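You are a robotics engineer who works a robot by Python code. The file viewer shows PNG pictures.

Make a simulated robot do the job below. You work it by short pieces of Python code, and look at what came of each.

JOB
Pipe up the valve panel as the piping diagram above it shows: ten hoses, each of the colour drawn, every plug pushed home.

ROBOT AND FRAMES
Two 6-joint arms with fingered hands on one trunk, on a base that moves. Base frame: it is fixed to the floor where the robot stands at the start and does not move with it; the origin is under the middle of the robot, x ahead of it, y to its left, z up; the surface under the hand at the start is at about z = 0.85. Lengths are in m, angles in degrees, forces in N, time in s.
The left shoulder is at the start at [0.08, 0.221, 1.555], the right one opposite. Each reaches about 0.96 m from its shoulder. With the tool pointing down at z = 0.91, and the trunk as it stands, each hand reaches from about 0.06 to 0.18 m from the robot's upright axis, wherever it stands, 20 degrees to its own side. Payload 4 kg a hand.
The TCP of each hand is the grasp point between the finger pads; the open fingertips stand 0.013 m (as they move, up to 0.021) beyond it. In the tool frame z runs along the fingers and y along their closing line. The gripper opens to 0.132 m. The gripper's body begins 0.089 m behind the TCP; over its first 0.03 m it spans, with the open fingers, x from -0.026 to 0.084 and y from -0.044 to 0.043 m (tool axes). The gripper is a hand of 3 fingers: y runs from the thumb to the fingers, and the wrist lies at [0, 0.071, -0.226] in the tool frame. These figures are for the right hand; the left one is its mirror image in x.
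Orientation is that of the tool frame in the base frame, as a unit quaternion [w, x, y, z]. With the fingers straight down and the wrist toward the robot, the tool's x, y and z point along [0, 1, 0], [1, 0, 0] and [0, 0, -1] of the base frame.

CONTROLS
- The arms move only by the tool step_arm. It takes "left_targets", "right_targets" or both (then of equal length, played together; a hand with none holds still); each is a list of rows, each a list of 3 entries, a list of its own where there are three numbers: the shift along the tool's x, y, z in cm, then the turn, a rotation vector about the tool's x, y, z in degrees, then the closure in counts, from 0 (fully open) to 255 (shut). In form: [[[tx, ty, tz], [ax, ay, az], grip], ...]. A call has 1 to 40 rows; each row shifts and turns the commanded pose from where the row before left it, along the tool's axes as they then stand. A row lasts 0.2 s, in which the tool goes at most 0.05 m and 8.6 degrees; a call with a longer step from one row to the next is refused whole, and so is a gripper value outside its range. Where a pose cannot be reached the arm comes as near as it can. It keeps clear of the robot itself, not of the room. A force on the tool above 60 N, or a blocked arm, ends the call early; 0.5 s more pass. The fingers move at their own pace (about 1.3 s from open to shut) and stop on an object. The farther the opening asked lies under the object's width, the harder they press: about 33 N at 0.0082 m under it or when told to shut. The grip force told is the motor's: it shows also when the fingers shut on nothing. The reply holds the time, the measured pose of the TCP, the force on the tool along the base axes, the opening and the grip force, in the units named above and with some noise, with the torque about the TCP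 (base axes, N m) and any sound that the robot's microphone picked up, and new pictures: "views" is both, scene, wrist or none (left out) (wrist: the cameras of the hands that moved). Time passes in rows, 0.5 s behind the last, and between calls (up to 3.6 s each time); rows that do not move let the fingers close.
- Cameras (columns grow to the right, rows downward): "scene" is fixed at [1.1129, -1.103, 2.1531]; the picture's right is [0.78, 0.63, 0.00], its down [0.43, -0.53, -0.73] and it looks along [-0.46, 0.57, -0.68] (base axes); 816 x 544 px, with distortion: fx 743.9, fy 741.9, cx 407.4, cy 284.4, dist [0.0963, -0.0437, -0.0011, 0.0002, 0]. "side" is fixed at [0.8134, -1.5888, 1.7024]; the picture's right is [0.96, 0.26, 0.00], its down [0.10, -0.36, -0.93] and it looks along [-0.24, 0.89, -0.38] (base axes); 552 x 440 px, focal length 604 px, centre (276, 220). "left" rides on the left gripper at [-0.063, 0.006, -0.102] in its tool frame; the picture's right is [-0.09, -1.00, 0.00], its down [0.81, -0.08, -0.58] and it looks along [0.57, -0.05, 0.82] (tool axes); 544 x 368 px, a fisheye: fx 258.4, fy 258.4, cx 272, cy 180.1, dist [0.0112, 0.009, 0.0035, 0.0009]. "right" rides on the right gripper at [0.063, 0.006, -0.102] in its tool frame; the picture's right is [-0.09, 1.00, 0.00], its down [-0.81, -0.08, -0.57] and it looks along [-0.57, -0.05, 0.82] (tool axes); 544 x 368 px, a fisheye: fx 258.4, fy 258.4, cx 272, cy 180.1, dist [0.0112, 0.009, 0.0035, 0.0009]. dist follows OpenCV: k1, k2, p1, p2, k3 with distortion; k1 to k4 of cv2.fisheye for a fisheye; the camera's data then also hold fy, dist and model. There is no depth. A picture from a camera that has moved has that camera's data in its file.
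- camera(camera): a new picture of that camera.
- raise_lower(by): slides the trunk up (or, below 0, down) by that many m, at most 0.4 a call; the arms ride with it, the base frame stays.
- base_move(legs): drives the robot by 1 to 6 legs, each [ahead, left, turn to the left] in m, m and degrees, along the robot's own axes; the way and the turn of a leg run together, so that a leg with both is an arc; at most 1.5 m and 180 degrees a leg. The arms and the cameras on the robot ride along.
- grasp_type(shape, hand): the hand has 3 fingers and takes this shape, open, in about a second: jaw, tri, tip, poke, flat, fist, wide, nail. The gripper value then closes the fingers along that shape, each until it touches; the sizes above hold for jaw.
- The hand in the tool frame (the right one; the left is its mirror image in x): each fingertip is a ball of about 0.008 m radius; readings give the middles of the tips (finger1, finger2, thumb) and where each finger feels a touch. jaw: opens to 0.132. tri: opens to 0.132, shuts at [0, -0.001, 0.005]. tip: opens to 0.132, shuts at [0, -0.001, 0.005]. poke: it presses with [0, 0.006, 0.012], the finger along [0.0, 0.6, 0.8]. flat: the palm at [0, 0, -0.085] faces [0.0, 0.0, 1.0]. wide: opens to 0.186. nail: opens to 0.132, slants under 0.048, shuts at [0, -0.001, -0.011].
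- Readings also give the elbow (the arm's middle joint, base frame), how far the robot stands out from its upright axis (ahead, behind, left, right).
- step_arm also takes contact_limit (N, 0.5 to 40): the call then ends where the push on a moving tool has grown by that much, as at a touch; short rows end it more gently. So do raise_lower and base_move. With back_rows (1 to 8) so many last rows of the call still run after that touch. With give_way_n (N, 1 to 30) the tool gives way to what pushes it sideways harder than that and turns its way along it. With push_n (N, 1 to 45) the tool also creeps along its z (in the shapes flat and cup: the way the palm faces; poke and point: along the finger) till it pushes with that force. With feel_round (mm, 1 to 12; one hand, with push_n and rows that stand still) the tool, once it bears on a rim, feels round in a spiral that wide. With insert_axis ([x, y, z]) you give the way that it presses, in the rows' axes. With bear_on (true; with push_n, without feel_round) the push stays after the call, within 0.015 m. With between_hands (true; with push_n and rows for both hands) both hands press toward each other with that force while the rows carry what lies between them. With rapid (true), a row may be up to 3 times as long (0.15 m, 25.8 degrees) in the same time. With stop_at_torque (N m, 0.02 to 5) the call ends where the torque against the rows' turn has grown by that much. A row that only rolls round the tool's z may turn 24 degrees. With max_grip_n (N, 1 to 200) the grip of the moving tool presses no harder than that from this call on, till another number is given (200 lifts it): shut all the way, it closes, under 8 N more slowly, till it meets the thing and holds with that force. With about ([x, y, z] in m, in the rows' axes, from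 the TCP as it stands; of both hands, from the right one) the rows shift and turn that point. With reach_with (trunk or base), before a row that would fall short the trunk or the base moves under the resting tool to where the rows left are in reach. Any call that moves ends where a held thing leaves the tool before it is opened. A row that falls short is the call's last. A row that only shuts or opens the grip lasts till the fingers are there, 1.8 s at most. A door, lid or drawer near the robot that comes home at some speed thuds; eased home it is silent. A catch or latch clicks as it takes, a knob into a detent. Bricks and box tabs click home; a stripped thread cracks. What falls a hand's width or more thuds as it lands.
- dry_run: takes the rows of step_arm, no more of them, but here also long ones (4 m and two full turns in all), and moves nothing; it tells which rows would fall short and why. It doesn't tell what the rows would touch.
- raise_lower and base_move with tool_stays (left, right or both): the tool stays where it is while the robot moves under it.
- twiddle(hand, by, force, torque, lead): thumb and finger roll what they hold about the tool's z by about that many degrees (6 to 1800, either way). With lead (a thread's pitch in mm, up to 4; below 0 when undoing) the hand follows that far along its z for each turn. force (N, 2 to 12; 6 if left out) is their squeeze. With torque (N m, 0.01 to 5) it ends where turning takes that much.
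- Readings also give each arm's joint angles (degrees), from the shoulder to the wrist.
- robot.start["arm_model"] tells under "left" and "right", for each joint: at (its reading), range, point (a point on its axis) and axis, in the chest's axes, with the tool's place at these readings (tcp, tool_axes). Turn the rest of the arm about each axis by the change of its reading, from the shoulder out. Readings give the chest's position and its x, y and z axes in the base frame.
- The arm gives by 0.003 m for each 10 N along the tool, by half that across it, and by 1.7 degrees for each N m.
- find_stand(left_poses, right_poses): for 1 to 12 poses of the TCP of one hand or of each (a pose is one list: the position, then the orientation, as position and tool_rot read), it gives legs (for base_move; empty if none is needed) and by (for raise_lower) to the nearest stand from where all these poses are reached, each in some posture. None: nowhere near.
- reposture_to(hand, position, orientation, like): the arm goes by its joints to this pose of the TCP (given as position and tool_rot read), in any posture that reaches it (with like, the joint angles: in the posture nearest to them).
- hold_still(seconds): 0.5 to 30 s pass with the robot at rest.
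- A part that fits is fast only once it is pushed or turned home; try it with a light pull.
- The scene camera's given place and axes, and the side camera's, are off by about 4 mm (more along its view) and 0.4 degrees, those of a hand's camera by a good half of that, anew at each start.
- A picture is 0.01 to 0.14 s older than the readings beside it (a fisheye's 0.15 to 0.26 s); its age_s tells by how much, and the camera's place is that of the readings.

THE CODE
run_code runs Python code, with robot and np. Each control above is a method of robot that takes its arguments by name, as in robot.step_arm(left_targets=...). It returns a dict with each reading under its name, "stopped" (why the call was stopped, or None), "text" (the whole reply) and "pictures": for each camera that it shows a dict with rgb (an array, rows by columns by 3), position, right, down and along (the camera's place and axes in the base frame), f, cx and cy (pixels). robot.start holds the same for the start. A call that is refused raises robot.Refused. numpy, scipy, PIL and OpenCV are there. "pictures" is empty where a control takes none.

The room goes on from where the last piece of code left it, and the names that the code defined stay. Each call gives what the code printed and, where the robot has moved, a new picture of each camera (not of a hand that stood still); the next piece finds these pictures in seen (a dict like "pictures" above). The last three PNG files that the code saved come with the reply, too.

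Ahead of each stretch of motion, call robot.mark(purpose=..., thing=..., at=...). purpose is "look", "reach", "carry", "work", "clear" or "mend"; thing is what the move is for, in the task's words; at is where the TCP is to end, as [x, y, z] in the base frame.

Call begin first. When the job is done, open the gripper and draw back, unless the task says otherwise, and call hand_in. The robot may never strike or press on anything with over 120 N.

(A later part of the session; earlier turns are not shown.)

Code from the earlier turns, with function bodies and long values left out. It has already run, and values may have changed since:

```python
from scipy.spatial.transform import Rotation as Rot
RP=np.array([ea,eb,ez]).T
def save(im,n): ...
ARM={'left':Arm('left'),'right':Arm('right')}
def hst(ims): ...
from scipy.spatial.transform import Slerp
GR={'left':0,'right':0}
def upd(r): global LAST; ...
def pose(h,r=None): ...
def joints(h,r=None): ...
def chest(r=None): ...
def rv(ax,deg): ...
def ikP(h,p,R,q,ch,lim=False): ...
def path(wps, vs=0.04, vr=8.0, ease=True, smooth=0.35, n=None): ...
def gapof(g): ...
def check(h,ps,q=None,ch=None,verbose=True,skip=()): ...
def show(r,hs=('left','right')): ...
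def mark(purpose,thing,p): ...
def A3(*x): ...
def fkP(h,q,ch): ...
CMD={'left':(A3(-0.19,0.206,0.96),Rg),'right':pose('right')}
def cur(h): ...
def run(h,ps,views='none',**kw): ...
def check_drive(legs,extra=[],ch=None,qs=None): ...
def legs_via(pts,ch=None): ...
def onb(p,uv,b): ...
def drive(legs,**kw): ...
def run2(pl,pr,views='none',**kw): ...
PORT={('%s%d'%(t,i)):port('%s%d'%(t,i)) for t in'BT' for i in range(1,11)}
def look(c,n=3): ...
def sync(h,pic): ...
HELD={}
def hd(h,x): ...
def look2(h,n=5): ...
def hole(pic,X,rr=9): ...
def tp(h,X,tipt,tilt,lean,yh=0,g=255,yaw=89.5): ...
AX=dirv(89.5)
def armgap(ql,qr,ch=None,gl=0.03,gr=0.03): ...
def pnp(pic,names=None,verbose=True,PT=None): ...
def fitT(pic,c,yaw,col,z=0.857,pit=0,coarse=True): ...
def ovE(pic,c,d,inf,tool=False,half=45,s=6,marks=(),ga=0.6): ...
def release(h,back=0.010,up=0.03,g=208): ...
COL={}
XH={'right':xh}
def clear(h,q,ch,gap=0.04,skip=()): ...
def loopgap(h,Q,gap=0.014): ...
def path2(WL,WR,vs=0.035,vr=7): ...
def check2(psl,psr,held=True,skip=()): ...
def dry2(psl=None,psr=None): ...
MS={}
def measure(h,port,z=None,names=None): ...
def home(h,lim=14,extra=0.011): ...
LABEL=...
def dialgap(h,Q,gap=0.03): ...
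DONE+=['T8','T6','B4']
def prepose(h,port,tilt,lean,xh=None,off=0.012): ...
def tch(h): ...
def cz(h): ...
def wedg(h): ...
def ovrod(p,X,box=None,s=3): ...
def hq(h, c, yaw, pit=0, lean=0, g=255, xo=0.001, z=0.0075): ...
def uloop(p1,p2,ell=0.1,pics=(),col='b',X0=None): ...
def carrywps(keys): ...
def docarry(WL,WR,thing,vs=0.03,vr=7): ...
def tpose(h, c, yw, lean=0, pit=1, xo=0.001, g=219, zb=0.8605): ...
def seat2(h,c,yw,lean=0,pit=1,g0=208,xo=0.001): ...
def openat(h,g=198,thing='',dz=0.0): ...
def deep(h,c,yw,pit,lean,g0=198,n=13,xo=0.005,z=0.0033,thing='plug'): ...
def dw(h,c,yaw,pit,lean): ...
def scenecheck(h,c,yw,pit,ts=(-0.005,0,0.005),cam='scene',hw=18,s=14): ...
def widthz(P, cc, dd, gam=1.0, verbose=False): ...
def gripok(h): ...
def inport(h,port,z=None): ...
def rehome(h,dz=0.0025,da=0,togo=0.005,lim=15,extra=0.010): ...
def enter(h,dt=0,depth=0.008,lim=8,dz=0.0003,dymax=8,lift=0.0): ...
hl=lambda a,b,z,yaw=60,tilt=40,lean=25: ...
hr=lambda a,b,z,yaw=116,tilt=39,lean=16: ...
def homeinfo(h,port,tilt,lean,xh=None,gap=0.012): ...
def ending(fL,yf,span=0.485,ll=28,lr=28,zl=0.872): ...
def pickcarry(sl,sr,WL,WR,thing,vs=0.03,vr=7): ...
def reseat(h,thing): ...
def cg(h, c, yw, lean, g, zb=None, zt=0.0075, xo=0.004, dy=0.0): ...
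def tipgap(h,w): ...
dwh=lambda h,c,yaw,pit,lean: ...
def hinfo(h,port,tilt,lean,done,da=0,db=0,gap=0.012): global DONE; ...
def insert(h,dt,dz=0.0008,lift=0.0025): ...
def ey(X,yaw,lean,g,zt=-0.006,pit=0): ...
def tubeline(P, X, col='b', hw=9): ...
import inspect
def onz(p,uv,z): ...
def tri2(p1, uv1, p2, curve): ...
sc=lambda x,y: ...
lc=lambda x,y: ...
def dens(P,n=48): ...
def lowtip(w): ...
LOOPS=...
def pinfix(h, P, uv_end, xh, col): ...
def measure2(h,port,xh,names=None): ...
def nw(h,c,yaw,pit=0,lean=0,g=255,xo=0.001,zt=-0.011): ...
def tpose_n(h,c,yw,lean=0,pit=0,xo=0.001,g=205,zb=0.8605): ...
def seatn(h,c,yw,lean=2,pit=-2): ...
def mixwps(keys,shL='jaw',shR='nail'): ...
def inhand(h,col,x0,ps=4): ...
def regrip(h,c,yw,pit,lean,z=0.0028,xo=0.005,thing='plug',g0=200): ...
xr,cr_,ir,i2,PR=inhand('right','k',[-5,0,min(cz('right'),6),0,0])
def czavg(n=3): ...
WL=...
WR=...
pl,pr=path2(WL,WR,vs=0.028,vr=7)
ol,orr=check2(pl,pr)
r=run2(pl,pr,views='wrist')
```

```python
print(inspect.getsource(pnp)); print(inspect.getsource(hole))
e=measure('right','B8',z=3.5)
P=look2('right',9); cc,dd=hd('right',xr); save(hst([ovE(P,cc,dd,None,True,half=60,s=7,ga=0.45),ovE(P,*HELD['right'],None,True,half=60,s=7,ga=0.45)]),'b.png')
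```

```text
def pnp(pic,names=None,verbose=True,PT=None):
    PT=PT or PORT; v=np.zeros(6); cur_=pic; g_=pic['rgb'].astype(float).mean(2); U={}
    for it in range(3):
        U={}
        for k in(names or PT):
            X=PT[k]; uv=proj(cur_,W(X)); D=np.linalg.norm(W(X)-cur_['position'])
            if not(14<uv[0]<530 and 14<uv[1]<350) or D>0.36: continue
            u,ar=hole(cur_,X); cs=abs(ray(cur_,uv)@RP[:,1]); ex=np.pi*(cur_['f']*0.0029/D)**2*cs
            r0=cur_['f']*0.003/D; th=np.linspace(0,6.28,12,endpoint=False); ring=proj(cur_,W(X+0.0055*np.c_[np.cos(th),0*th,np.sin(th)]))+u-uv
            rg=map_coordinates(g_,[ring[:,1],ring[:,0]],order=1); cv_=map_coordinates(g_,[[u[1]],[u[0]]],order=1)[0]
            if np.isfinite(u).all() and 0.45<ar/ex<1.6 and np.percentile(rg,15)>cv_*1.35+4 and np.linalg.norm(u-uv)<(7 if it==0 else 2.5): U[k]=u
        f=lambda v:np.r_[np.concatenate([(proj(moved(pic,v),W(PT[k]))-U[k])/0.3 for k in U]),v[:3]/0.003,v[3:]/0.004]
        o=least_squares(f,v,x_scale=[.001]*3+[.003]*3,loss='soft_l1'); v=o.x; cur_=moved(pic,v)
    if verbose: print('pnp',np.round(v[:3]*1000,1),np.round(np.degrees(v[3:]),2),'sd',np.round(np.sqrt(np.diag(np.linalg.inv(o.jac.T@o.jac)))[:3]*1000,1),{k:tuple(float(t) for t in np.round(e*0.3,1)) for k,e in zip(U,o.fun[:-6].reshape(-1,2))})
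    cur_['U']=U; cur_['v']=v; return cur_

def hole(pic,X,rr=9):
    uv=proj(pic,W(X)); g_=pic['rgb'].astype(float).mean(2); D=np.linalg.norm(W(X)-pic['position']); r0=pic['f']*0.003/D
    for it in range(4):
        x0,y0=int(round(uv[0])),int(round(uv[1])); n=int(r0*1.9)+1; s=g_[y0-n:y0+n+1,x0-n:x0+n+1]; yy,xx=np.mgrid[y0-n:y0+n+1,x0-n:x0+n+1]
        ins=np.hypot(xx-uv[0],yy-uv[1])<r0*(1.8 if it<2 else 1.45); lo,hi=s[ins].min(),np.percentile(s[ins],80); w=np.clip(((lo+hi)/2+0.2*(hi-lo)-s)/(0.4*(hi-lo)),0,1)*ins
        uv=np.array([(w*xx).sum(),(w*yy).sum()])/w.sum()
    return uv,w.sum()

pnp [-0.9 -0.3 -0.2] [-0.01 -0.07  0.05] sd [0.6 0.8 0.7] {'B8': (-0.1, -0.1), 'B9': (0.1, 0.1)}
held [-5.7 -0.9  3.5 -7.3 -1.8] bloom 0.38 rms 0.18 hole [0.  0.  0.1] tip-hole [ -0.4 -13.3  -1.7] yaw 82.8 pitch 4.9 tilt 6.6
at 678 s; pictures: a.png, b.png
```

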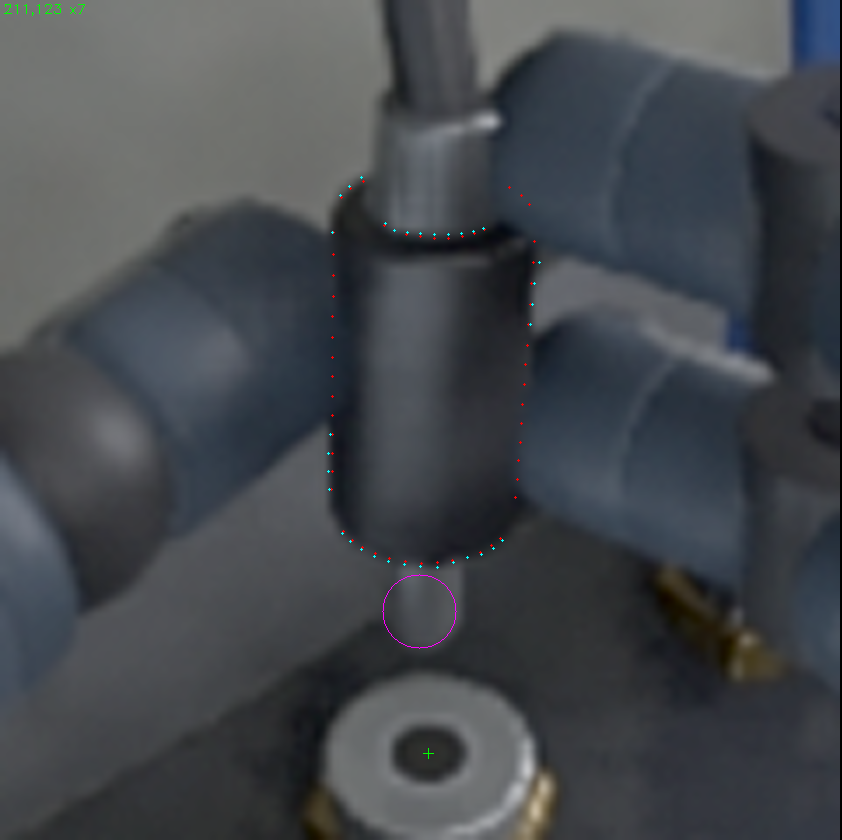

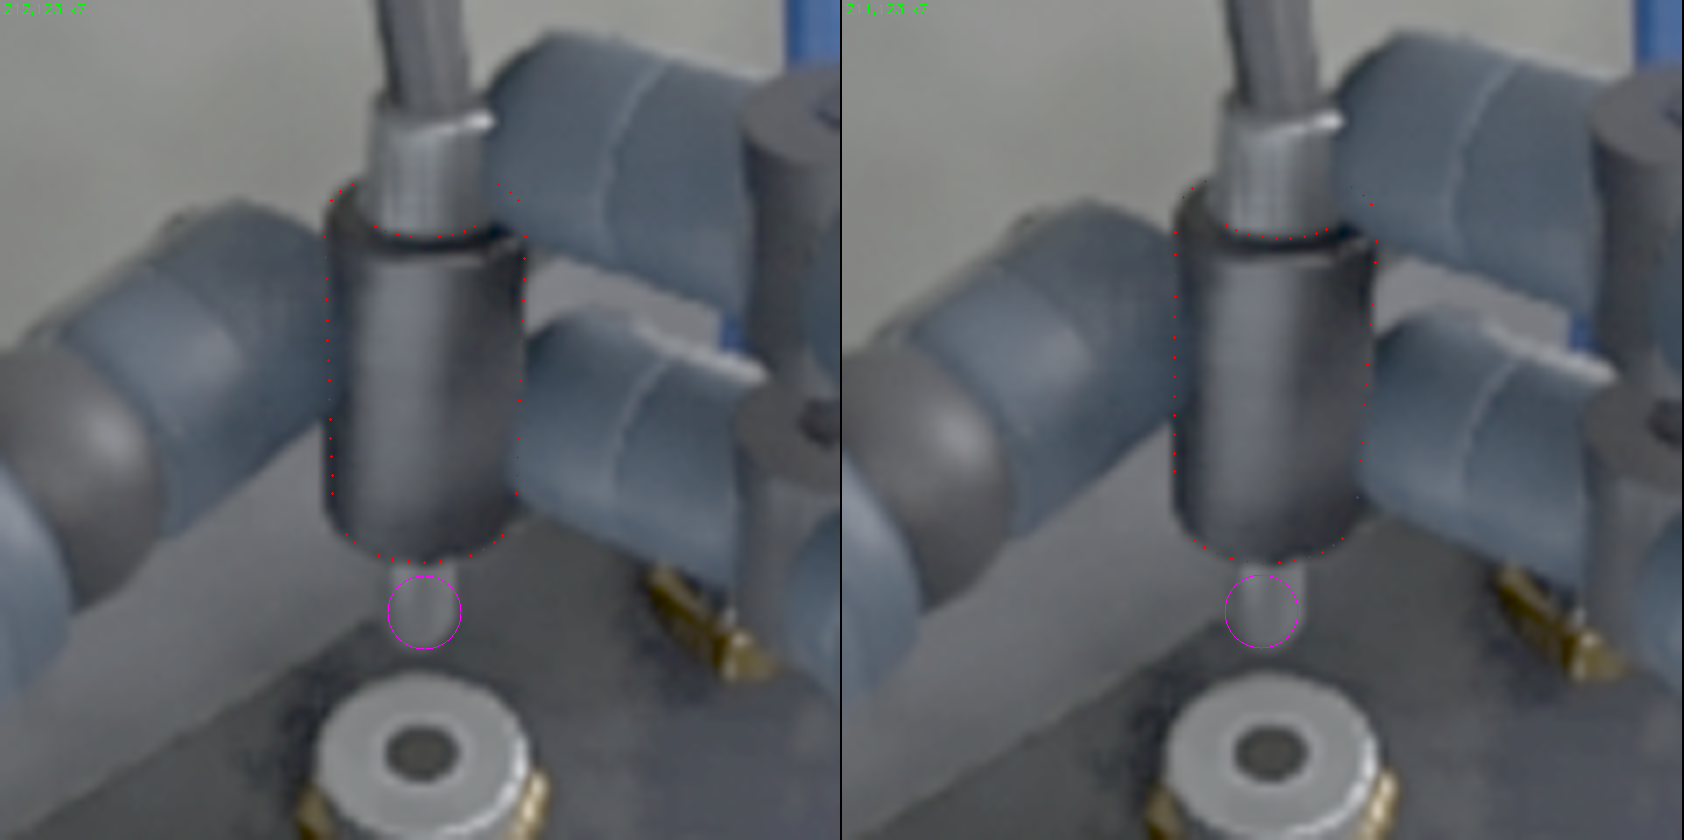

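```python
def measure3(h,port,xh,names=None):
    P=look2(h); sync(h,P); Pp=pnp(P,names); pp_,Rp_=Pp['tcp']; XH[h]=xh=np.array(xh,float); cc,dd=HELD[h]=hd(h,xh); tipt=cc+0.026*dd
    Hh=onb(Pp,hole(Pp,PORT[port])[0],PORT[port][1]); e=pp_+Rp_@tipt-Hh; d=Rp_@dd
    print('held',np.round(xh,1),'tip-hole',np.round(e*1000,1),'yaw %.1f pitch %.1f'%(np.degrees(np.arctan2(d[1],d[0])),np.degrees(np.arcsin(d[2]))),'tilt %.1f'%np.degrees(np.arcsin(Rp_[1,2])))
    MS[h]=dict(e=e,tipt=tipt,dd=dd,yaw=np.degrees(np.arctan2(d[1],d[0])),tcp=P['tcp'],port=port,dR=P['tcp'][1]@Rp_.T)
    save(hst([ovE(Pp,pp_+Rp_@cc,d,None,half=60,s=7,marks=[Hh],ga=0.45)]),'a.png'); return e
h='right'; xh=np.array([-5.85,-0.8,3.6,-5.4,-2.3]); e=measure3(h,'B8',xh); cc,dd=HELD[h]; q0=joints(h)
print(np.degrees(np.arctan2(AX[1],AX[0])),AX)
for s in (-0.003,0.0,0.004,0.008,0.013):
    o=''
    for t in (-2.3,0,2,4,6.5):
        w=tp(h,PORT['B8']+s*AX,cc+0.026*hd(h,[0,0,0,xh[3],t])[1],t,40,xh[3]); q=ikP(h,w[0],w[1],q0,chest())[0]; c_=clear(h,q,chest(),0.012,skip=('B8',('tip','botblk'),'dial')); o+=' | %.1f: %.1f %s-%s'%(t,c_[0]*1000,c_[1],c_[2])
    print(s,o)
```

```text
pnp [-0.9 -0.3 -0.2] [-0.01 -0.07  0.06] sd [0.6 0.8 0.7] {'B8': (-0.1, -0.1), 'B9': (0.1, 0.1)}
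held [-5.8 -0.8  3.6 -5.4 -2.3] tip-hole [ -1.1 -13.1  -0.9] yaw 83.9 pitch 6.5 tilt 6.6
89.5 [0.0087 1.     0.    ]
-0.003  | -2.3: -6.1 flange-T9 | 0.0: 0.8 flange-T9 | 2.0: 6.7 flange-T9 | 4.0: 12.0 flange-T9 | 6.5: 18.2 tip-B7
0.0  | -2.3: -9.1 flange-T9 | 0.0: -2.1 flange-T9 | 2.0: 3.8 flange-T9 | 4.0: 9.1 flange-T9 | 6.5: 15.7 flange-T9
0.004  | -2.3: -13.0 flange-T9 | 0.0: -6.1 flange-T9 | 2.0: -0.1 flange-T9 | 4.0: 5.2 flange-T9 | 6.5: 11.8 flange-T9
0.008  | -2.3: -17.0 flange-T9 | 0.0: -10.1 flange-T9 | 2.0: -4.0 flange-T9 | 4.0: 1.4 flange-T9 | 6.5: 7.9 flange-T9
0.013  | -2.3: -21.8 flange-T9 | 0.0: -15.0 flange-T9 | 2.0: -9.0 flange-T9 | 4.0: -3.4 flange-T9 | 6.5: 3.2 flange-T9
at 678 s; pictures: a.png
```

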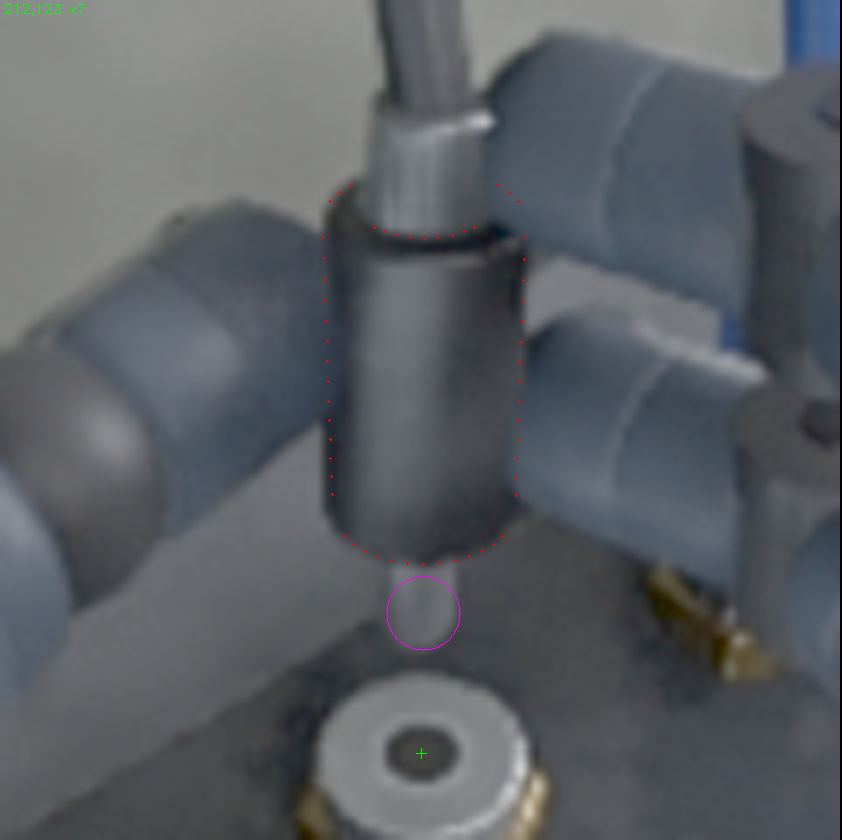

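```python
def enter2(h,Rh=None,dz=0.0004,over=0.15,lim=9,depth=0.0085,Re=None):
    m=MS[h]; pt,Rt=m['tcp']; e=m['e']; dist=-(e@AX); tipt=m['tipt']; dd=m['dd']; X0=pt+Rt@tipt-e+A3(0,0,dz)
    Re=Rt if Re is None else Re; Rh=Re if Rh is None else Rh; Lg=abs(tipt[0]/dd[0]); gpt=tipt-Lg*dd
    off=Lg*(AX*((Re@dd)@AX)-Re@dd); sl_=Slerp([0,1],Rot.from_matrix([Re,Rh])); s0=Slerp([0,1],Rot.from_matrix([Rt,Re]))
    offh=Lg*(AX*((Rh@dd)@AX)-Rh@dd)
    ss=np.r_[np.linspace(-dist,-0.003,max(2,int(dist/0.004)+1))[1:],-0.001,0.0008,np.arange(0.0025,depth+0.0001,0.0012)]; ps=[]
    for i,s in enumerate(ss):
        u=np.clip((s-0.0022)/0.005,0,1); R=sl_(np.clip((s-0.002)/0.0065,0,1)).as_matrix() if i else s0(0.7).as_matrix()
        if s<=0.0022: ps.append((X0+s*AX-R@tipt,R,255))
        else: ps.append((X0+(s-Lg)*AX+off*(1-u)-over*offh*u-R@gpt,R,255))
    m.update(X0=X0,R1=Rh,dt=0,s=ss[-1]); print('grip shift',np.round(-(off+over*offh)*1000,1))
    mark('work','%s hose, push plug into %s'%(dict(b='blue',y='yellow',k='black')[COL[h]],LABEL[m['port']]),X0+0.013*AX-Rh@tipt)
    r=run(h,ps,contact_limit=lim,max_grip_n=16); p,R=pose(h); m['got']=(p+R@tipt-X0)@AX
    print('enter: depth %.1f'%(m['got']*1000),'F',np.round(np.array(r[h+'_contact_force'])@RP,1),'M',np.round(np.array(r[h+'_moment'])@RP,2),'stopped' if r['stopped'] else '',r.get('heard')); tch(h); print('cz %.1f wedge %.0f'%(cz(h),wedg(h))); return r
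def insert2(h,**kw):
    r=enter2(h,**kw)
    if MS[h]['got']>0.0035 and gripok(h):
        r=home(h)
        if MS[h]['port'] not in DONE and gripok(h):
            F=np.array(r[h+'_contact_force'])@RP
            if np.hypot(F[0],F[2])>1.2 and MS[h]['got']>0.006 and abs((np.array(r[h+'_moment'])@RP)[0])<0.25:
                u=np.array([F[0],F[2]])/np.hypot(F[0],F[2]); r=rehome(h,0.002*u[1],0.002*u[0],lim=14)
    print(DONE); return r
r=insert2('right')
```

```text
grip shift [ 3.6 -0.   4.2]
enter: depth 8.7 F [-3.  -2.7 -1.1] M [-0.02  0.03  0.1 ]  None
right gap 13.4 gf 16.3 tips [[11.9, 4.0], [11.6, 3.8], [-12.6, 1.5]] d [[-3.7, -3.9, -0.6], [1.7, -4.6, 0.8], [-0.9, 6.5, 2.0]]  
cz 3.8 wedge 9
home: depth 9.2 F [-1.6 -5.1  2.3] M [-0.01  0.03  0.13] stopped HEARD None
right gap 0.0133 gf 20.8 touch [[0.008, 0.0083, 0.0038], [-0.0113, 0.0074, 0.0044], [-0.0007, -0.0059, 0.0026]] [-3, -7, 14]
rehome: depth 13.5 F [ 0.8 -5.8 -1.3] M [-0.07  0.    0.09] stopped HEARD snap
right gap 12.8 gf 20.4 tips [[11.9, 4.0], [13.1, 5.1], [-12.0, 1.1]] d [[-4.3, -4.2, 0.4], [0.9, -6.9, -0.2], [-0.3, 5.8, 0.9]] snap stopped in row 9 (right hand): the force on the tool changed by as much as was asked; the commanded pose now lies on the row's line, as far along as the tool got
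['T3', 'B5', 'B6', 'T8', 'B4', 'T6', 'B7', 'T5', 'B8']
at 685 s; pictures: scene, right, side
```

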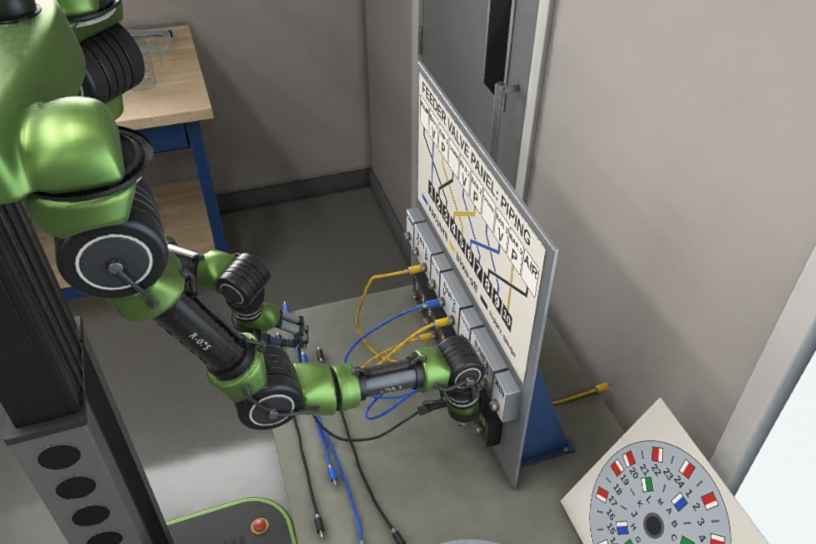

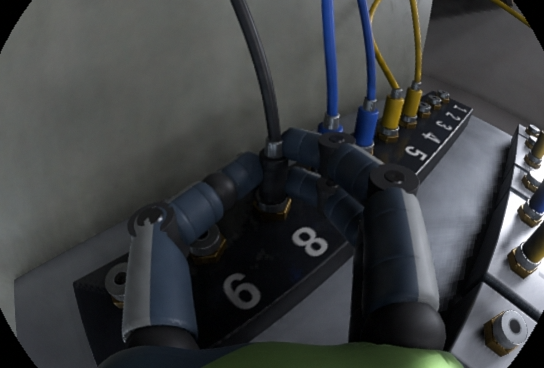

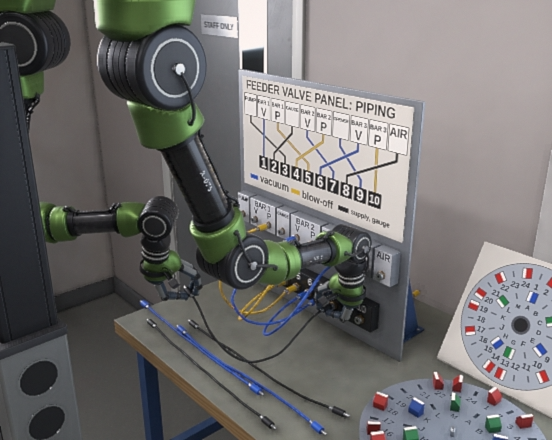

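```python
op,rt=release('right',back=0.012,up=0.028,g=210)
WRr=[rt[0],rt[1],ey((0.185,-0.15,0.985),80,42,200,pit=10),ey((0.225,-0.255,0.97),45,30,195,pit=5),ey((0.222,-0.295,0.935),18,22,190)]
psr=path(WRr,vs=0.03,vr=7.5); o=check('right',psr); print(np.round(o['m']),loopgap('right',o['Q'],0.026),min(armgap(joints('left'),q) for q in o['Q']))
ch0=chest(); legs=legs_via([(ch0[0][0]+0.115,-0.645,90.0)]); print(legs)
ch1=check_drive(legs,qs={'left':joints('left'),'right':o['Q'][-1]})
pL,RL=fkP('left',joints('left'),ch1)
wl=[(pL,RL,255),dw('left',(0.11,-0.315,1.045),135,12,38),dw('left',(0.195,-0.235,1.08),103,12,36),prepose('left','T10',4,25,off=0.05),prepose('left','T10',0,20)]
psl=path(wl,vs=0.026,vr=7); o2=check('left',psl,ch=ch1); print(np.round(o2['m']))
print(XH['left'])
```

```text
right n 35 ikerr 0.0000 margin -67.8@24 [ -17.    6.   86.   -6.  -85. -240.] maxstep 7 clear -0.032 flange-topblk@11 end [   2.  -14.  102.    6.  -71. -200.]
[ 38.  36.  35.  35.  35.  35.  35.  35.  33.  27.  20.  14.   8.   2.  -5. -11. -17. -23. -29. -36. -42. -48. -55. -61. -68. -66. -61. -56. -52. -48. -43.
 -38. -33. -29. -28.] (-0.026, 'hand', 'h8', 20, array([ 0.137, -0.118,  1.064])) (np.float64(0.084), 'wrist', 'elbow')
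[[-0.0013681412318936863, -0.11499434429446359, -0.745429611785994]]
left clear (0.1967, 'hand', 'table') 0 end tcp [ 0.0312 -0.3351  1.004 ]
right clear (0.0257, 'finger', 'dial') 11 end tcp [ 0.3422 -0.3008  0.9294]
base [(array([ 0.109, -0.645]), np.float64(90.0))]
left n 18 ikerr 0.0000 margin 5.7@12 [ -39.   12.   98.  -15. -109.  -51.] maxstep 9 clear 0.025 tip-T10@17 end [ -36.   35.   64.  -19. -107.  -64.]
[8. 8. 8. 8. 8. 8. 7. 7. 7. 7. 6. 6. 6. 6. 7. 8. 8. 8.]
[ 4.5315  0.5728  3.3    -5.8123 -2.5814]
at 685 s; pictures: none, as the robot has not moved
```

```python
def fw(h,X,yaw,pit,lean,g): return hq(h,A3(*X),yaw,pit,lean,g,0,0)
WRr=[rt[0],rt[1],fw('right',(0.185,-0.15,0.975),80,10,42,200),fw('right',(0.22,-0.255,0.965),45,5,30,195),fw('right',(0.205,-0.29,0.925),18,0,22,190)]
psr=path(WRr,vs=0.03,vr=7.5); o=check('right',psr); print(np.round(o['m']),loopgap('right',o['Q'],0.026),min(armgap(joints('left'),q) for q in o['Q']))
ch1=check_drive(legs,qs={'left':joints('left'),'right':o['Q'][-1]})
print(min(armgap(q,o['Q'][-1],ch1) for q in o2['Q']),dry2(None,op+psr))
```

```text
right n 16 ikerr 0.0000 margin 10.9@15 [   0.  -18.  105.   -5. -104.  -18.] maxstep 8 clear 0.003 flange-T9@0 end [   0.  -18.  105.   -5. -104.  -18.]
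[38. 36. 34. 33. 32. 31. 29. 27. 25. 22. 20. 17. 15. 13. 11. 11.] (0.012, 'finger', 'h8', 3, array([ 0.139, -0.152,  1.044])) (np.float64(0.113), 'wrist', 'elbow')
left clear (0.1967, 'hand', 'table') 0 end tcp [ 0.0312 -0.3351  1.004 ]
right clear (0.035, 'finger', 'weight') 11 end tcp [ 0.3243 -0.2925  0.9254]
base [(array([ 0.109, -0.645]), np.float64(90.0))]
dry: every row is in reach
(np.float64(0.055), 'finger', 'wrist') True
at 685 s; pictures: scene, side
```

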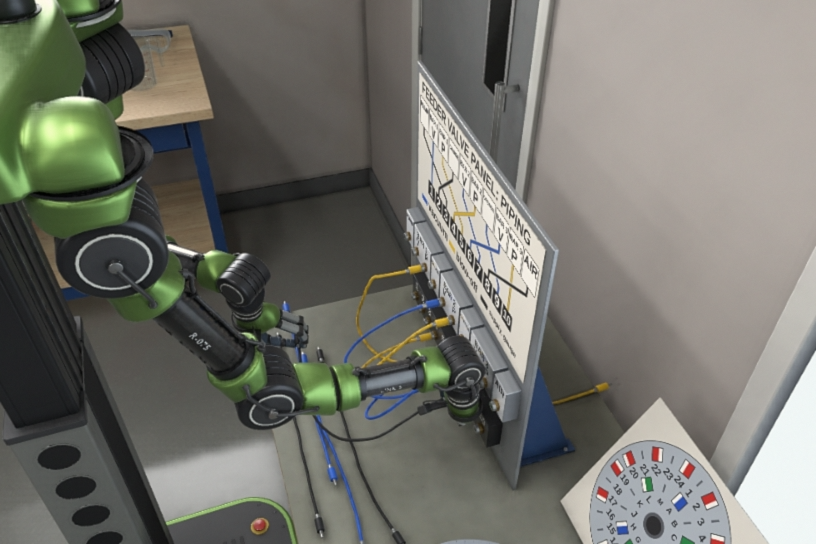

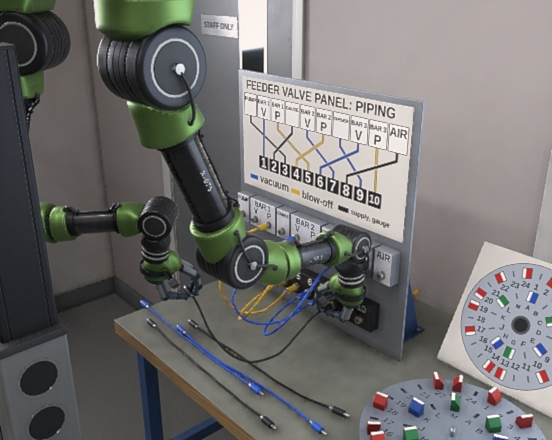

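```python
WRr=[rt[0],rt[1],fw('right',(0.185,-0.15,0.98),80,10,42,200),fw('right',(0.23,-0.25,0.99),48,5,36,195),fw('right',(0.24,-0.29,0.99),25,0,33,190)]
psr=path(WRr,vs=0.03,vr=7.5); o=check('right',psr); ch1=check_drive(legs,qs={'left':joints('left'),'right':o['Q'][-1]})
if o['margin']>4 and dry2(None,op+psr):
    mark('clear','black hose, let go of the plug in port 8',psr[-1][0]); r=run('right',op+psr)
    mark('carry','black hose, plug toward AIR',A3(0.031,-0.335,1.004)); r=drive(legs); show(r); tch('left'); print(chest())
```

```text
right n 14 ikerr 0.0000 margin 14.7@13 [  15.  -24.  119.   -4. -100.  -39.] maxstep 7 clear 0.003 flange-T9@0 end [  15.  -24.  119.   -4. -100.  -39.]
left clear (0.1967, 'hand', 'table') 0 end tcp [ 0.0312 -0.3351  1.004 ]
right clear (0.0176, 'finger', 'dial') 11 end tcp [ 0.3592 -0.2931  0.9905]
base [(array([ 0.109, -0.645]), np.float64(90.0))]
dry: every row is in reach
left p [ 0.0295 -0.3343  1.0042] F [-0.8051 -0.043  -0.6   ] M [-0.0252 -0.0163 -0.01  ] gap 0.0135 gf 12.9 q [ -47.9  -23.7  119.7   -7.5 -106.6   31.3]
right p [ 0.3543 -0.2952  0.9896] F [-0.0131  0.9433 -0.7   ] M [ 0.0276 -0.006  -0.01  ] gap 0.0328 gf 0.0 q [ 13.9 -25.1 119.4  -4.1 -99.2 -38.3]
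t 691.7 chest [ 0.1065 -0.6469  1.5852] {'stopped': None, 'left_touch': [[-0.0076, 0.0084, 0.0034], [0.011, 0.0075, 0.0046], [0.0012, -0.0052, 0.0033]]}
left gap 13.5 gf 12.9 tips [[12.7, 3.6], [12.2, 4.5], [-13.0, 2.3]] d [[3.6, -4.3, -0.2], [-0.9, -4.7, 0.1], [1.5, 7.8, 1.0]]  
(array([ 0.1065, -0.6469,  1.5852]), array([[-0.0015, -1.    , -0.0012],
       [ 1.    , -0.0015,  0.0004],
       [-0.0004, -0.0012,  1.    ]]))
at 692 s; pictures: scene, right, left, side
```

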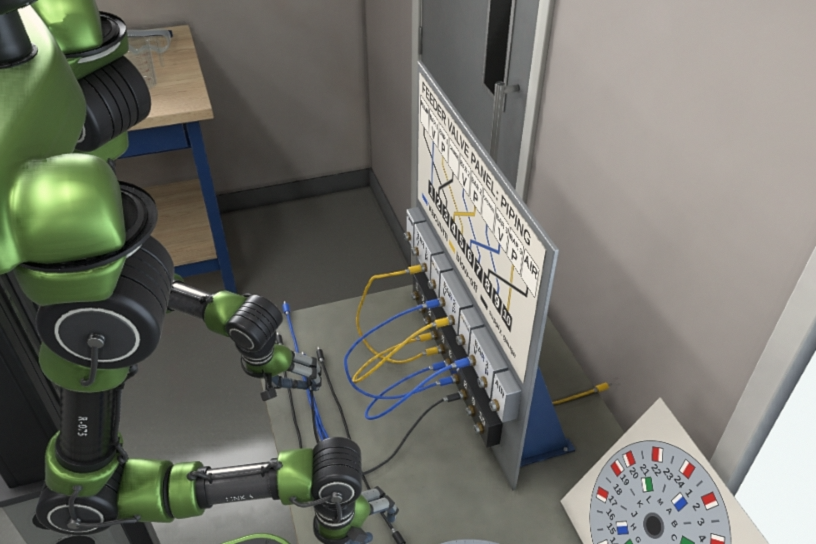

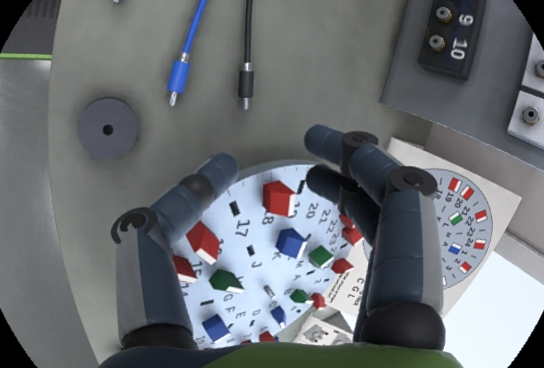

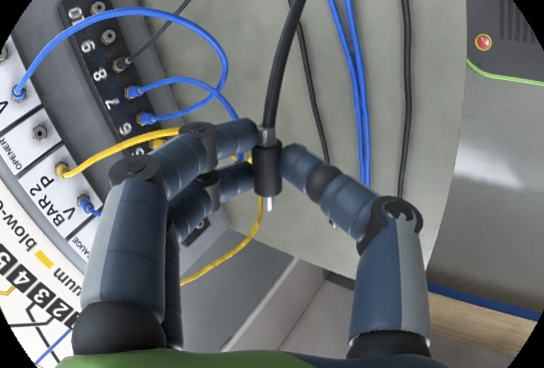

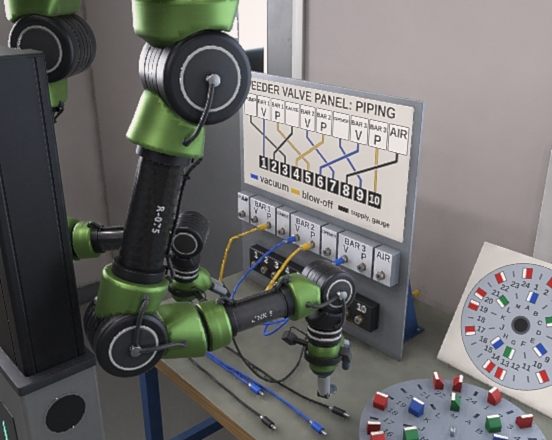

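```python
xl,cl_,il,i1,PL=inhand('left','k',[4.6,0.6,3.5,-5.8,-2.6],ps=3); XH['left']=xl.copy(); HELD['left']=hd('left',xl); save(i1,'a.png')
wl=[cur('left'),dw('left',(0.085,-0.305,1.05),125,13,39),dw('left',(0.185,-0.215,1.085),98,12,36),prepose('left','T10',4,26,off=0.05),prepose('left','T10',0,21)]
psl=path(wl,vs=0.026,vr=7); o2=check('left',psl); print(np.round(o2['m']),loopgap('left',o2['Q']),min(armgap(q,joints('right')) for q in o2['Q']))
if o2['margin']>3.5 and dry2(psl,None):
    mark('carry','black hose, plug to AIR',psl[-1][0]); r=run('left',psl); show(r,('left',)); tch('left'); print(cz('left'),wedg('left'))
```

```text
left tool [ 5.   0.4  3.4 -6.5 -2.5] bloom 0.49 rms 0.2 plug [ 0.0269 -0.331   1.0026] yaw 171.2 pitch 10.1
left n 19 ikerr 0.0000 margin 7.1@13 [ -38.   11.   99.  -14. -108.  -54.] maxstep 9 clear 0.025 tip-T10@18 end [ -36.   35.   64.  -18. -106.  -64.]
[ 8.  9.  9. 10. 12. 13. 13. 12. 10.  9.  9.  8.  7.  7.  7.  8.  9.  9.  9.] (0.037, 'finger', 'h8', 14, array([ 0.138, -0.135,  1.055])) (np.float64(0.129), 'tip', 'finger')
dry: every row is in reach
left p [ 0.2442 -0.0864  1.0732] F [-0.2933 -1.0218 -0.6   ] M [0.006  0.0276 0.    ] gap 0.0135 gf 13.0 q [ -35.9   33.6   65.8  -18.5 -106.2  -64.4]
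t 696.2 chest [ 0.1104 -0.6457  1.5856] {'stopped': None, 'left_touch': [[-0.0076, 0.0089, 0.0044], [0.011, 0.0064, 0.0037], [0.0006, -0.0064, 0.0032]], "left joints allow a turn about the tool's z of": [110.0, -20.0]}
left gap 13.5 gf 13.0 tips [[12.7, 3.6], [12.2, 4.5], [-11.1, 3.2]] d [[3.6, -3.8, 0.8], [-0.9, -5.8, -0.8], [0.4, 4.7, 0.0]]  
3.6249999999999996 1.0088361844124423
at 696 s; pictures: scene, left, side, a.png
```

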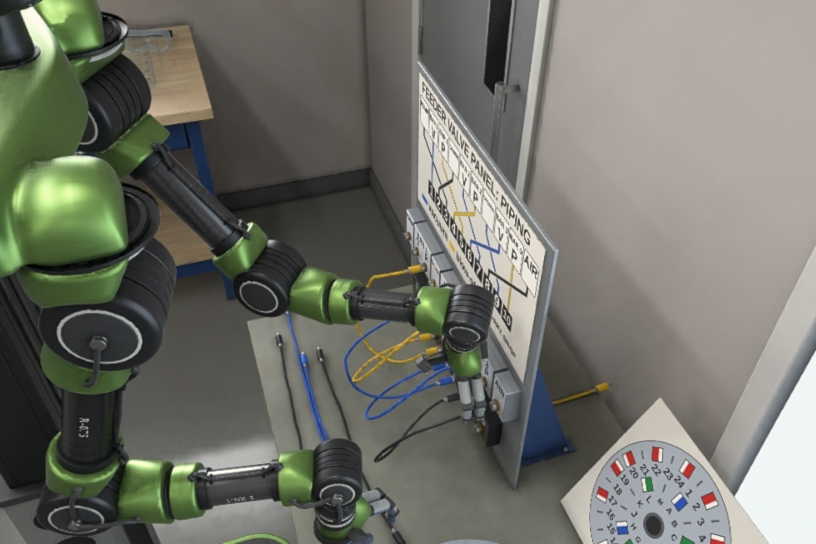

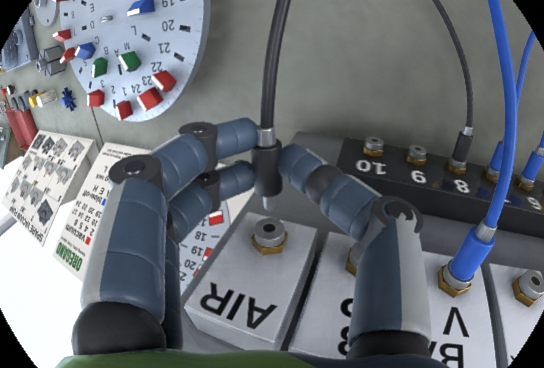

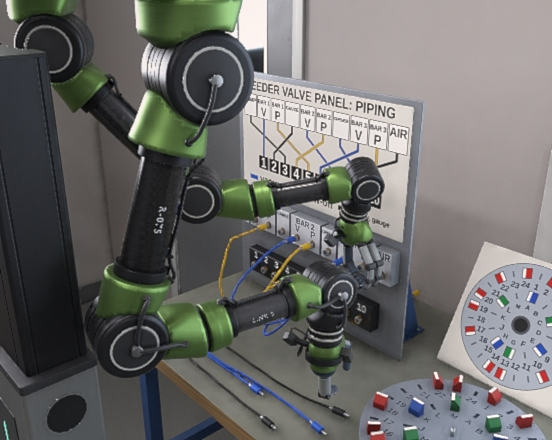

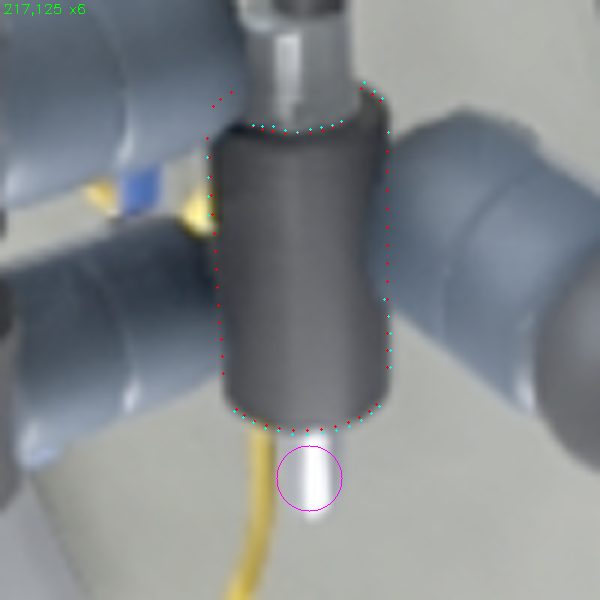

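```python
e=measure3('left','T10',XH['left']); import shutil; shutil.copy('a.png','b.png'); xl2,_,_,i1,_=inhand('left','k',XH['left'],ps=2); save(i1,'a.png')
```

```text
pnp [-0.7  0.5 -1.4] [-0.16 -0.37  0.06] sd [0.9 1.3 0.5] {'B9': (-0.1, -0.0), 'B10': (-0.0, -0.1), 'T10': (0.1, 0.1)}
held [ 5.   0.4  3.4 -6.5 -2.5] tip-hole [  0.8 -12.   -2.5] yaw 90.4 pitch 2.2 tilt -0.3
left tool [ 4.8  0.4  3.4 -7.3 -2.5] bloom 0.39 rms 0.23 plug [ 0.2476 -0.0825  1.0719] yaw 91.1 pitch 2.1
at 696 s; pictures: b.png, a.png
```

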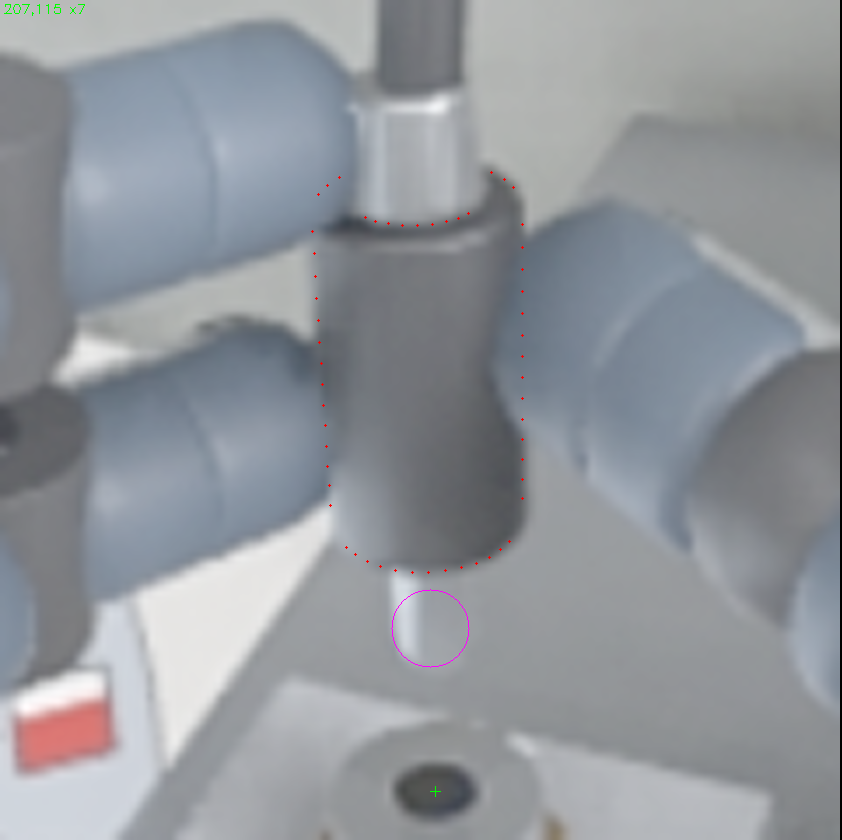

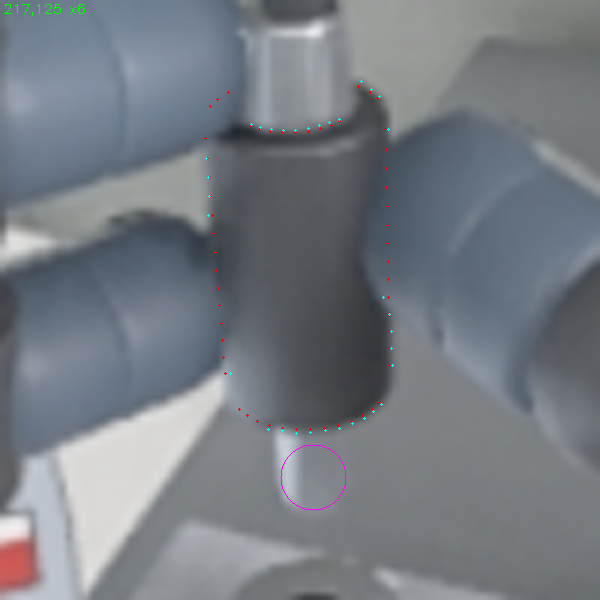

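```python
src=inspect.getsource(enter2).replace("def enter2(h,Rh=None,dz=0.0004,over=0.15,lim=9,depth=0.0085,Re=None):","def enter2(h,Rh=None,dz=0.0005,over=0.0,lim=9,depth=0.0085,Re=None,up=0.001):").replace("-over*offh*u-R@gpt","-over*offh*u+ez*up*u-R@gpt")
exec(src); r=insert2('left',up=0.0005)
```

```text
grip shift [-0.5  0.   1.3]
enter: depth 6.8 F [-1.2 -4.4 -2.3] M [-0.06  0.06  0.02]  None
left gap 12.9 gf 16.0 tips [[13.8, 5.3], [12.0, 5.4], [-12.2, 1.9]] d [[2.4, -5.2, -1.4], [-0.7, -4.9, -1.9], [0.8, 6.6, 0.7]]  
cz 3.1 wedge -6
home: depth 13.6 F [ -0.9 -10.    1. ] M [-0.05  0.02 -0.05] stopped HEARD snap
left gap 0.0126 gf 20.0 touch [[-0.0081, 0.0088, 0.0042], [0.0109, 0.0072, 0.0041], [0.0011, -0.0063, 0.003]] [-12, -15, 11]
['T3', 'B5', 'B6', 'T8', 'B4', 'T6', 'B7', 'T5', 'B8', 'T10']
at 701 s; pictures: scene, left, side
```

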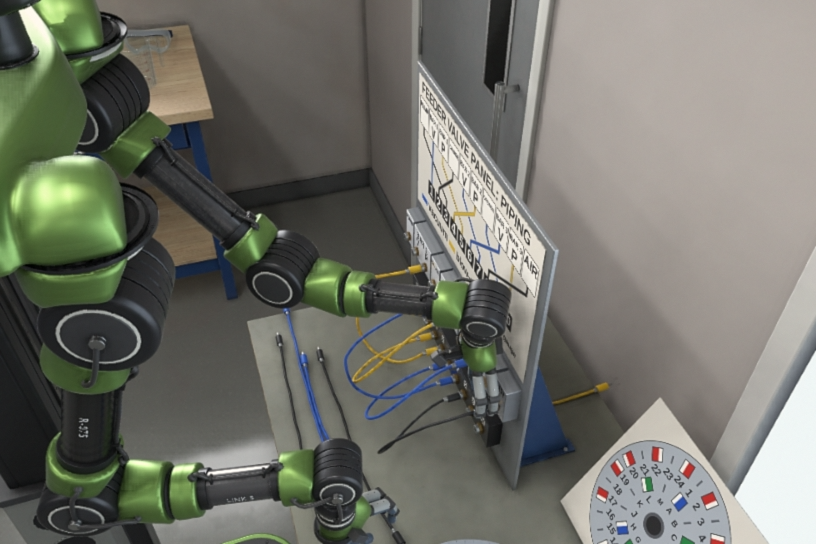

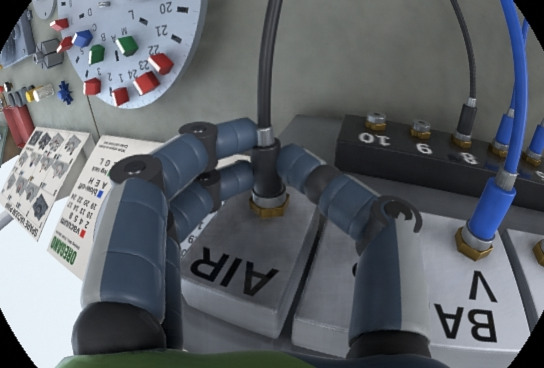

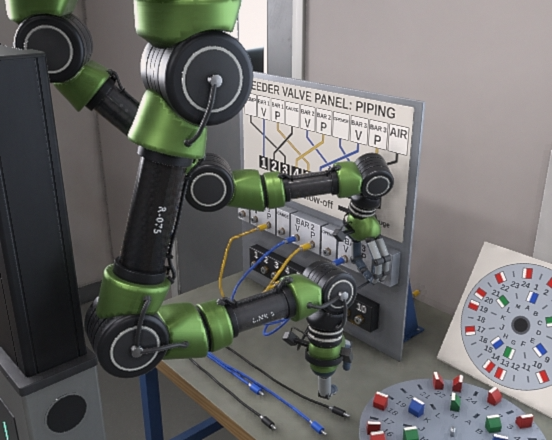

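```python
S1=look('scene',4); D1=look('side',4)
LOOPS['h10']=dens(uloop('B8','T10',pics=[S1,D1],col='k'),48); print(np.round(LOOPS['h10'][::5],3))
PRt=look2('right',5); cR,yR,inf=fitT(PRt,A3(0.322,-0.244,0.857),15,'k'); print(cR,yR,inf['rms'])
cL=A3(-0.167,-0.277,0.857)
print('open R',clear('right',joints('right'),chest(),0.132,()))
op,rt=release('left')
wl=[rt[0],(rt[1][0]+A3(0,-0.004,-0.004),rv(A3(1,0,0),4)@rt[1][1],208),fw('left',(0.20,-0.16,1.125),96,18,38,200),fw('left',(0.05,-0.29,1.08),130,14,38,200),fw('left',(-0.115,-0.32,0.97),168,5,28,200),hq('left',cL+A3(0,0,0.024),180,0,12,205)]
psl=path(wl,vs=0.036,vr=7.5); o=check('left',psl); print(np.round(o['m']),loopgap('left',o['Q'][2:],0.03))
for ln in (2,5,8): w=tpose('left',cL,180,ln); q=ikP('left',w[0],w[1],o['Q'][-1],chest())[0]; print(ln,ARM['left'].margin(q),loopgap('left',[q],0.02))
wr=nw('right',cR+A3(0.0,0,0.018),yR,-2,8,200); psr=path([CMD['right']+(0,),fw('right',(0.33,-0.265,0.92),18,0,20,130),wr],n=len(psl))
o2=check('right',psr); print(np.round(o2['m']),loopgap('right',o2['Q'],0.03),min(armgap(a,b) for a,b in zip(o['Q'],o2['Q'])),min(dialgap('right',[q],gapof(w[2])) for q,w in zip(o2['Q'],psr)))
w=tpose_n('right',cR,yR,2,-2); q=ikP('right',w[0],w[1],o2['Q'][-1],chest())[0]; print(ARM['right'].margin(q),dialgap('right',[q]),loopgap('right',[q]))
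save(ovrod(S1,LOOPS['h10'][::2],s=5),'o.png')
```

```text
[[ 0.104 -0.079  0.933]
 [ 0.114 -0.122  0.919]
 [ 0.129 -0.164  0.905]
 [ 0.149 -0.205  0.914]
 [ 0.181 -0.229  0.938]
 [ 0.207 -0.232  0.976]
 [ 0.226 -0.218  1.016]
 [ 0.239 -0.188  1.048]
 [ 0.246 -0.145  1.065]
 [ 0.247 -0.099  1.072]]
[ 0.324  -0.2445  0.857 ] 12.26032777685236 0.16
open R (0.0175, 'tip', 'dial')
left n 21 ikerr 0.0000 margin 5.3@20 [  10.   -8.   90.   -5. -110.  -10.] maxstep 14 clear 0.007 tip-T10@0 end [  10.   -8.   90.   -5. -110.  -10.]
[10.  7.  7.  8. 11. 10.  9.  8.  8.  8.  9. 10. 11. 11. 12. 13. 12.  9.  7.  6.  5.] (0.034, 'tip', 'h10', 0, array([ 0.248, -0.117,  1.07 ]))
2 1.1229757051119122 (0.03, 'finger', 'h3', 0, array([-0.154, -0.194,  0.916]))
5 3.2962295601872427 (0.033, 'finger', 'h3', 0, array([-0.154, -0.194,  0.916]))
8 5.616892969012241 (0.035, 'finger', 'h3', 0, array([-0.154, -0.194,  0.916]))
right n 21 ikerr 0.0000 margin 6.2@18 [  -1.   -1.   79.   -5. -109.  -13.] maxstep 3 clear 0.017 finger-dial@1 end [  -1.    1.   76.   -4. -109.  -12.]
[16. 15. 14. 13. 13. 12. 11. 11. 10.  9.  9.  8.  8.  7.  7.  7.  6.  6.  6.  6.  6.] (0.025, 'wrist', 'h10', 20, array([ 0.242, -0.171,  1.056])) (np.float64(0.122), 'finger', 'wrist') (0.045, 'finger', 0)
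4.864415920945262 (0.043, 'finger', 0) (0.006, 'wrist', 'h10', 0, array([ 0.242, -0.171,  1.056]))
at 701 s; pictures: o.png
```

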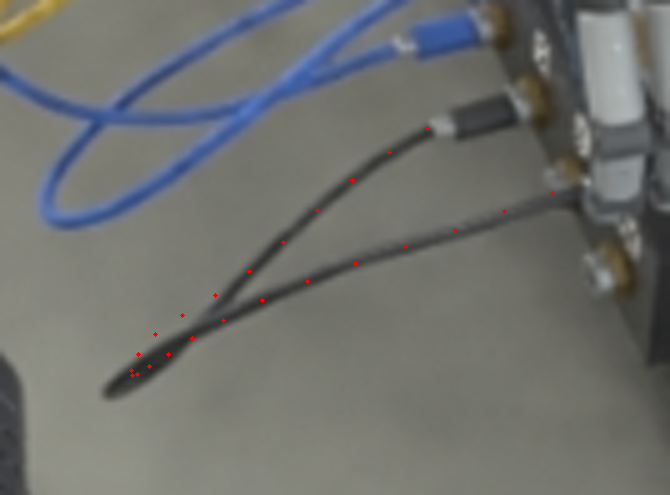

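```python
if dry2(op+psl,psr):
    mark('clear','black hose, let go of the plug in AIR',rt[-1][0]); r=run('left',op)
    mark('reach','black hose for PUMP to 3, both plugs',wr[0])
    r=upd(robot.grasp_type(shape='nail',hand='right')); GR['right']=0
    r=run2(psl,psr,views='wrist'); show(r)
```

```text
dry: every row is in reach
left p [-0.1621 -0.2808  0.886 ] F [ 0.8779 -0.6239  0.5   ] M [-0.0469  0.0174  0.01  ] gap 0.0254 gf 0.0 q [   9.7   -9.2   90.9   -3.9 -108.5   -9.6]
right p [ 0.3237 -0.2409  0.8642] F [ 0.1737  0.4689 -1.    ] M [-0.0108  0.0168  0.03  ] gap 0.0273 gf 0.0 q [  -0.8    0.3   77.    -4.7 -109.   -12.3]
t 709.9 chest [ 0.1084 -0.6458  1.5851] {'stopped': None, "left joints allow a turn about the tool's z of": [150.0, -150.0], "right joints allow a turn about the tool's z of": [180.0, -150.0]}
at 710 s; pictures: scene, right, left, side
```

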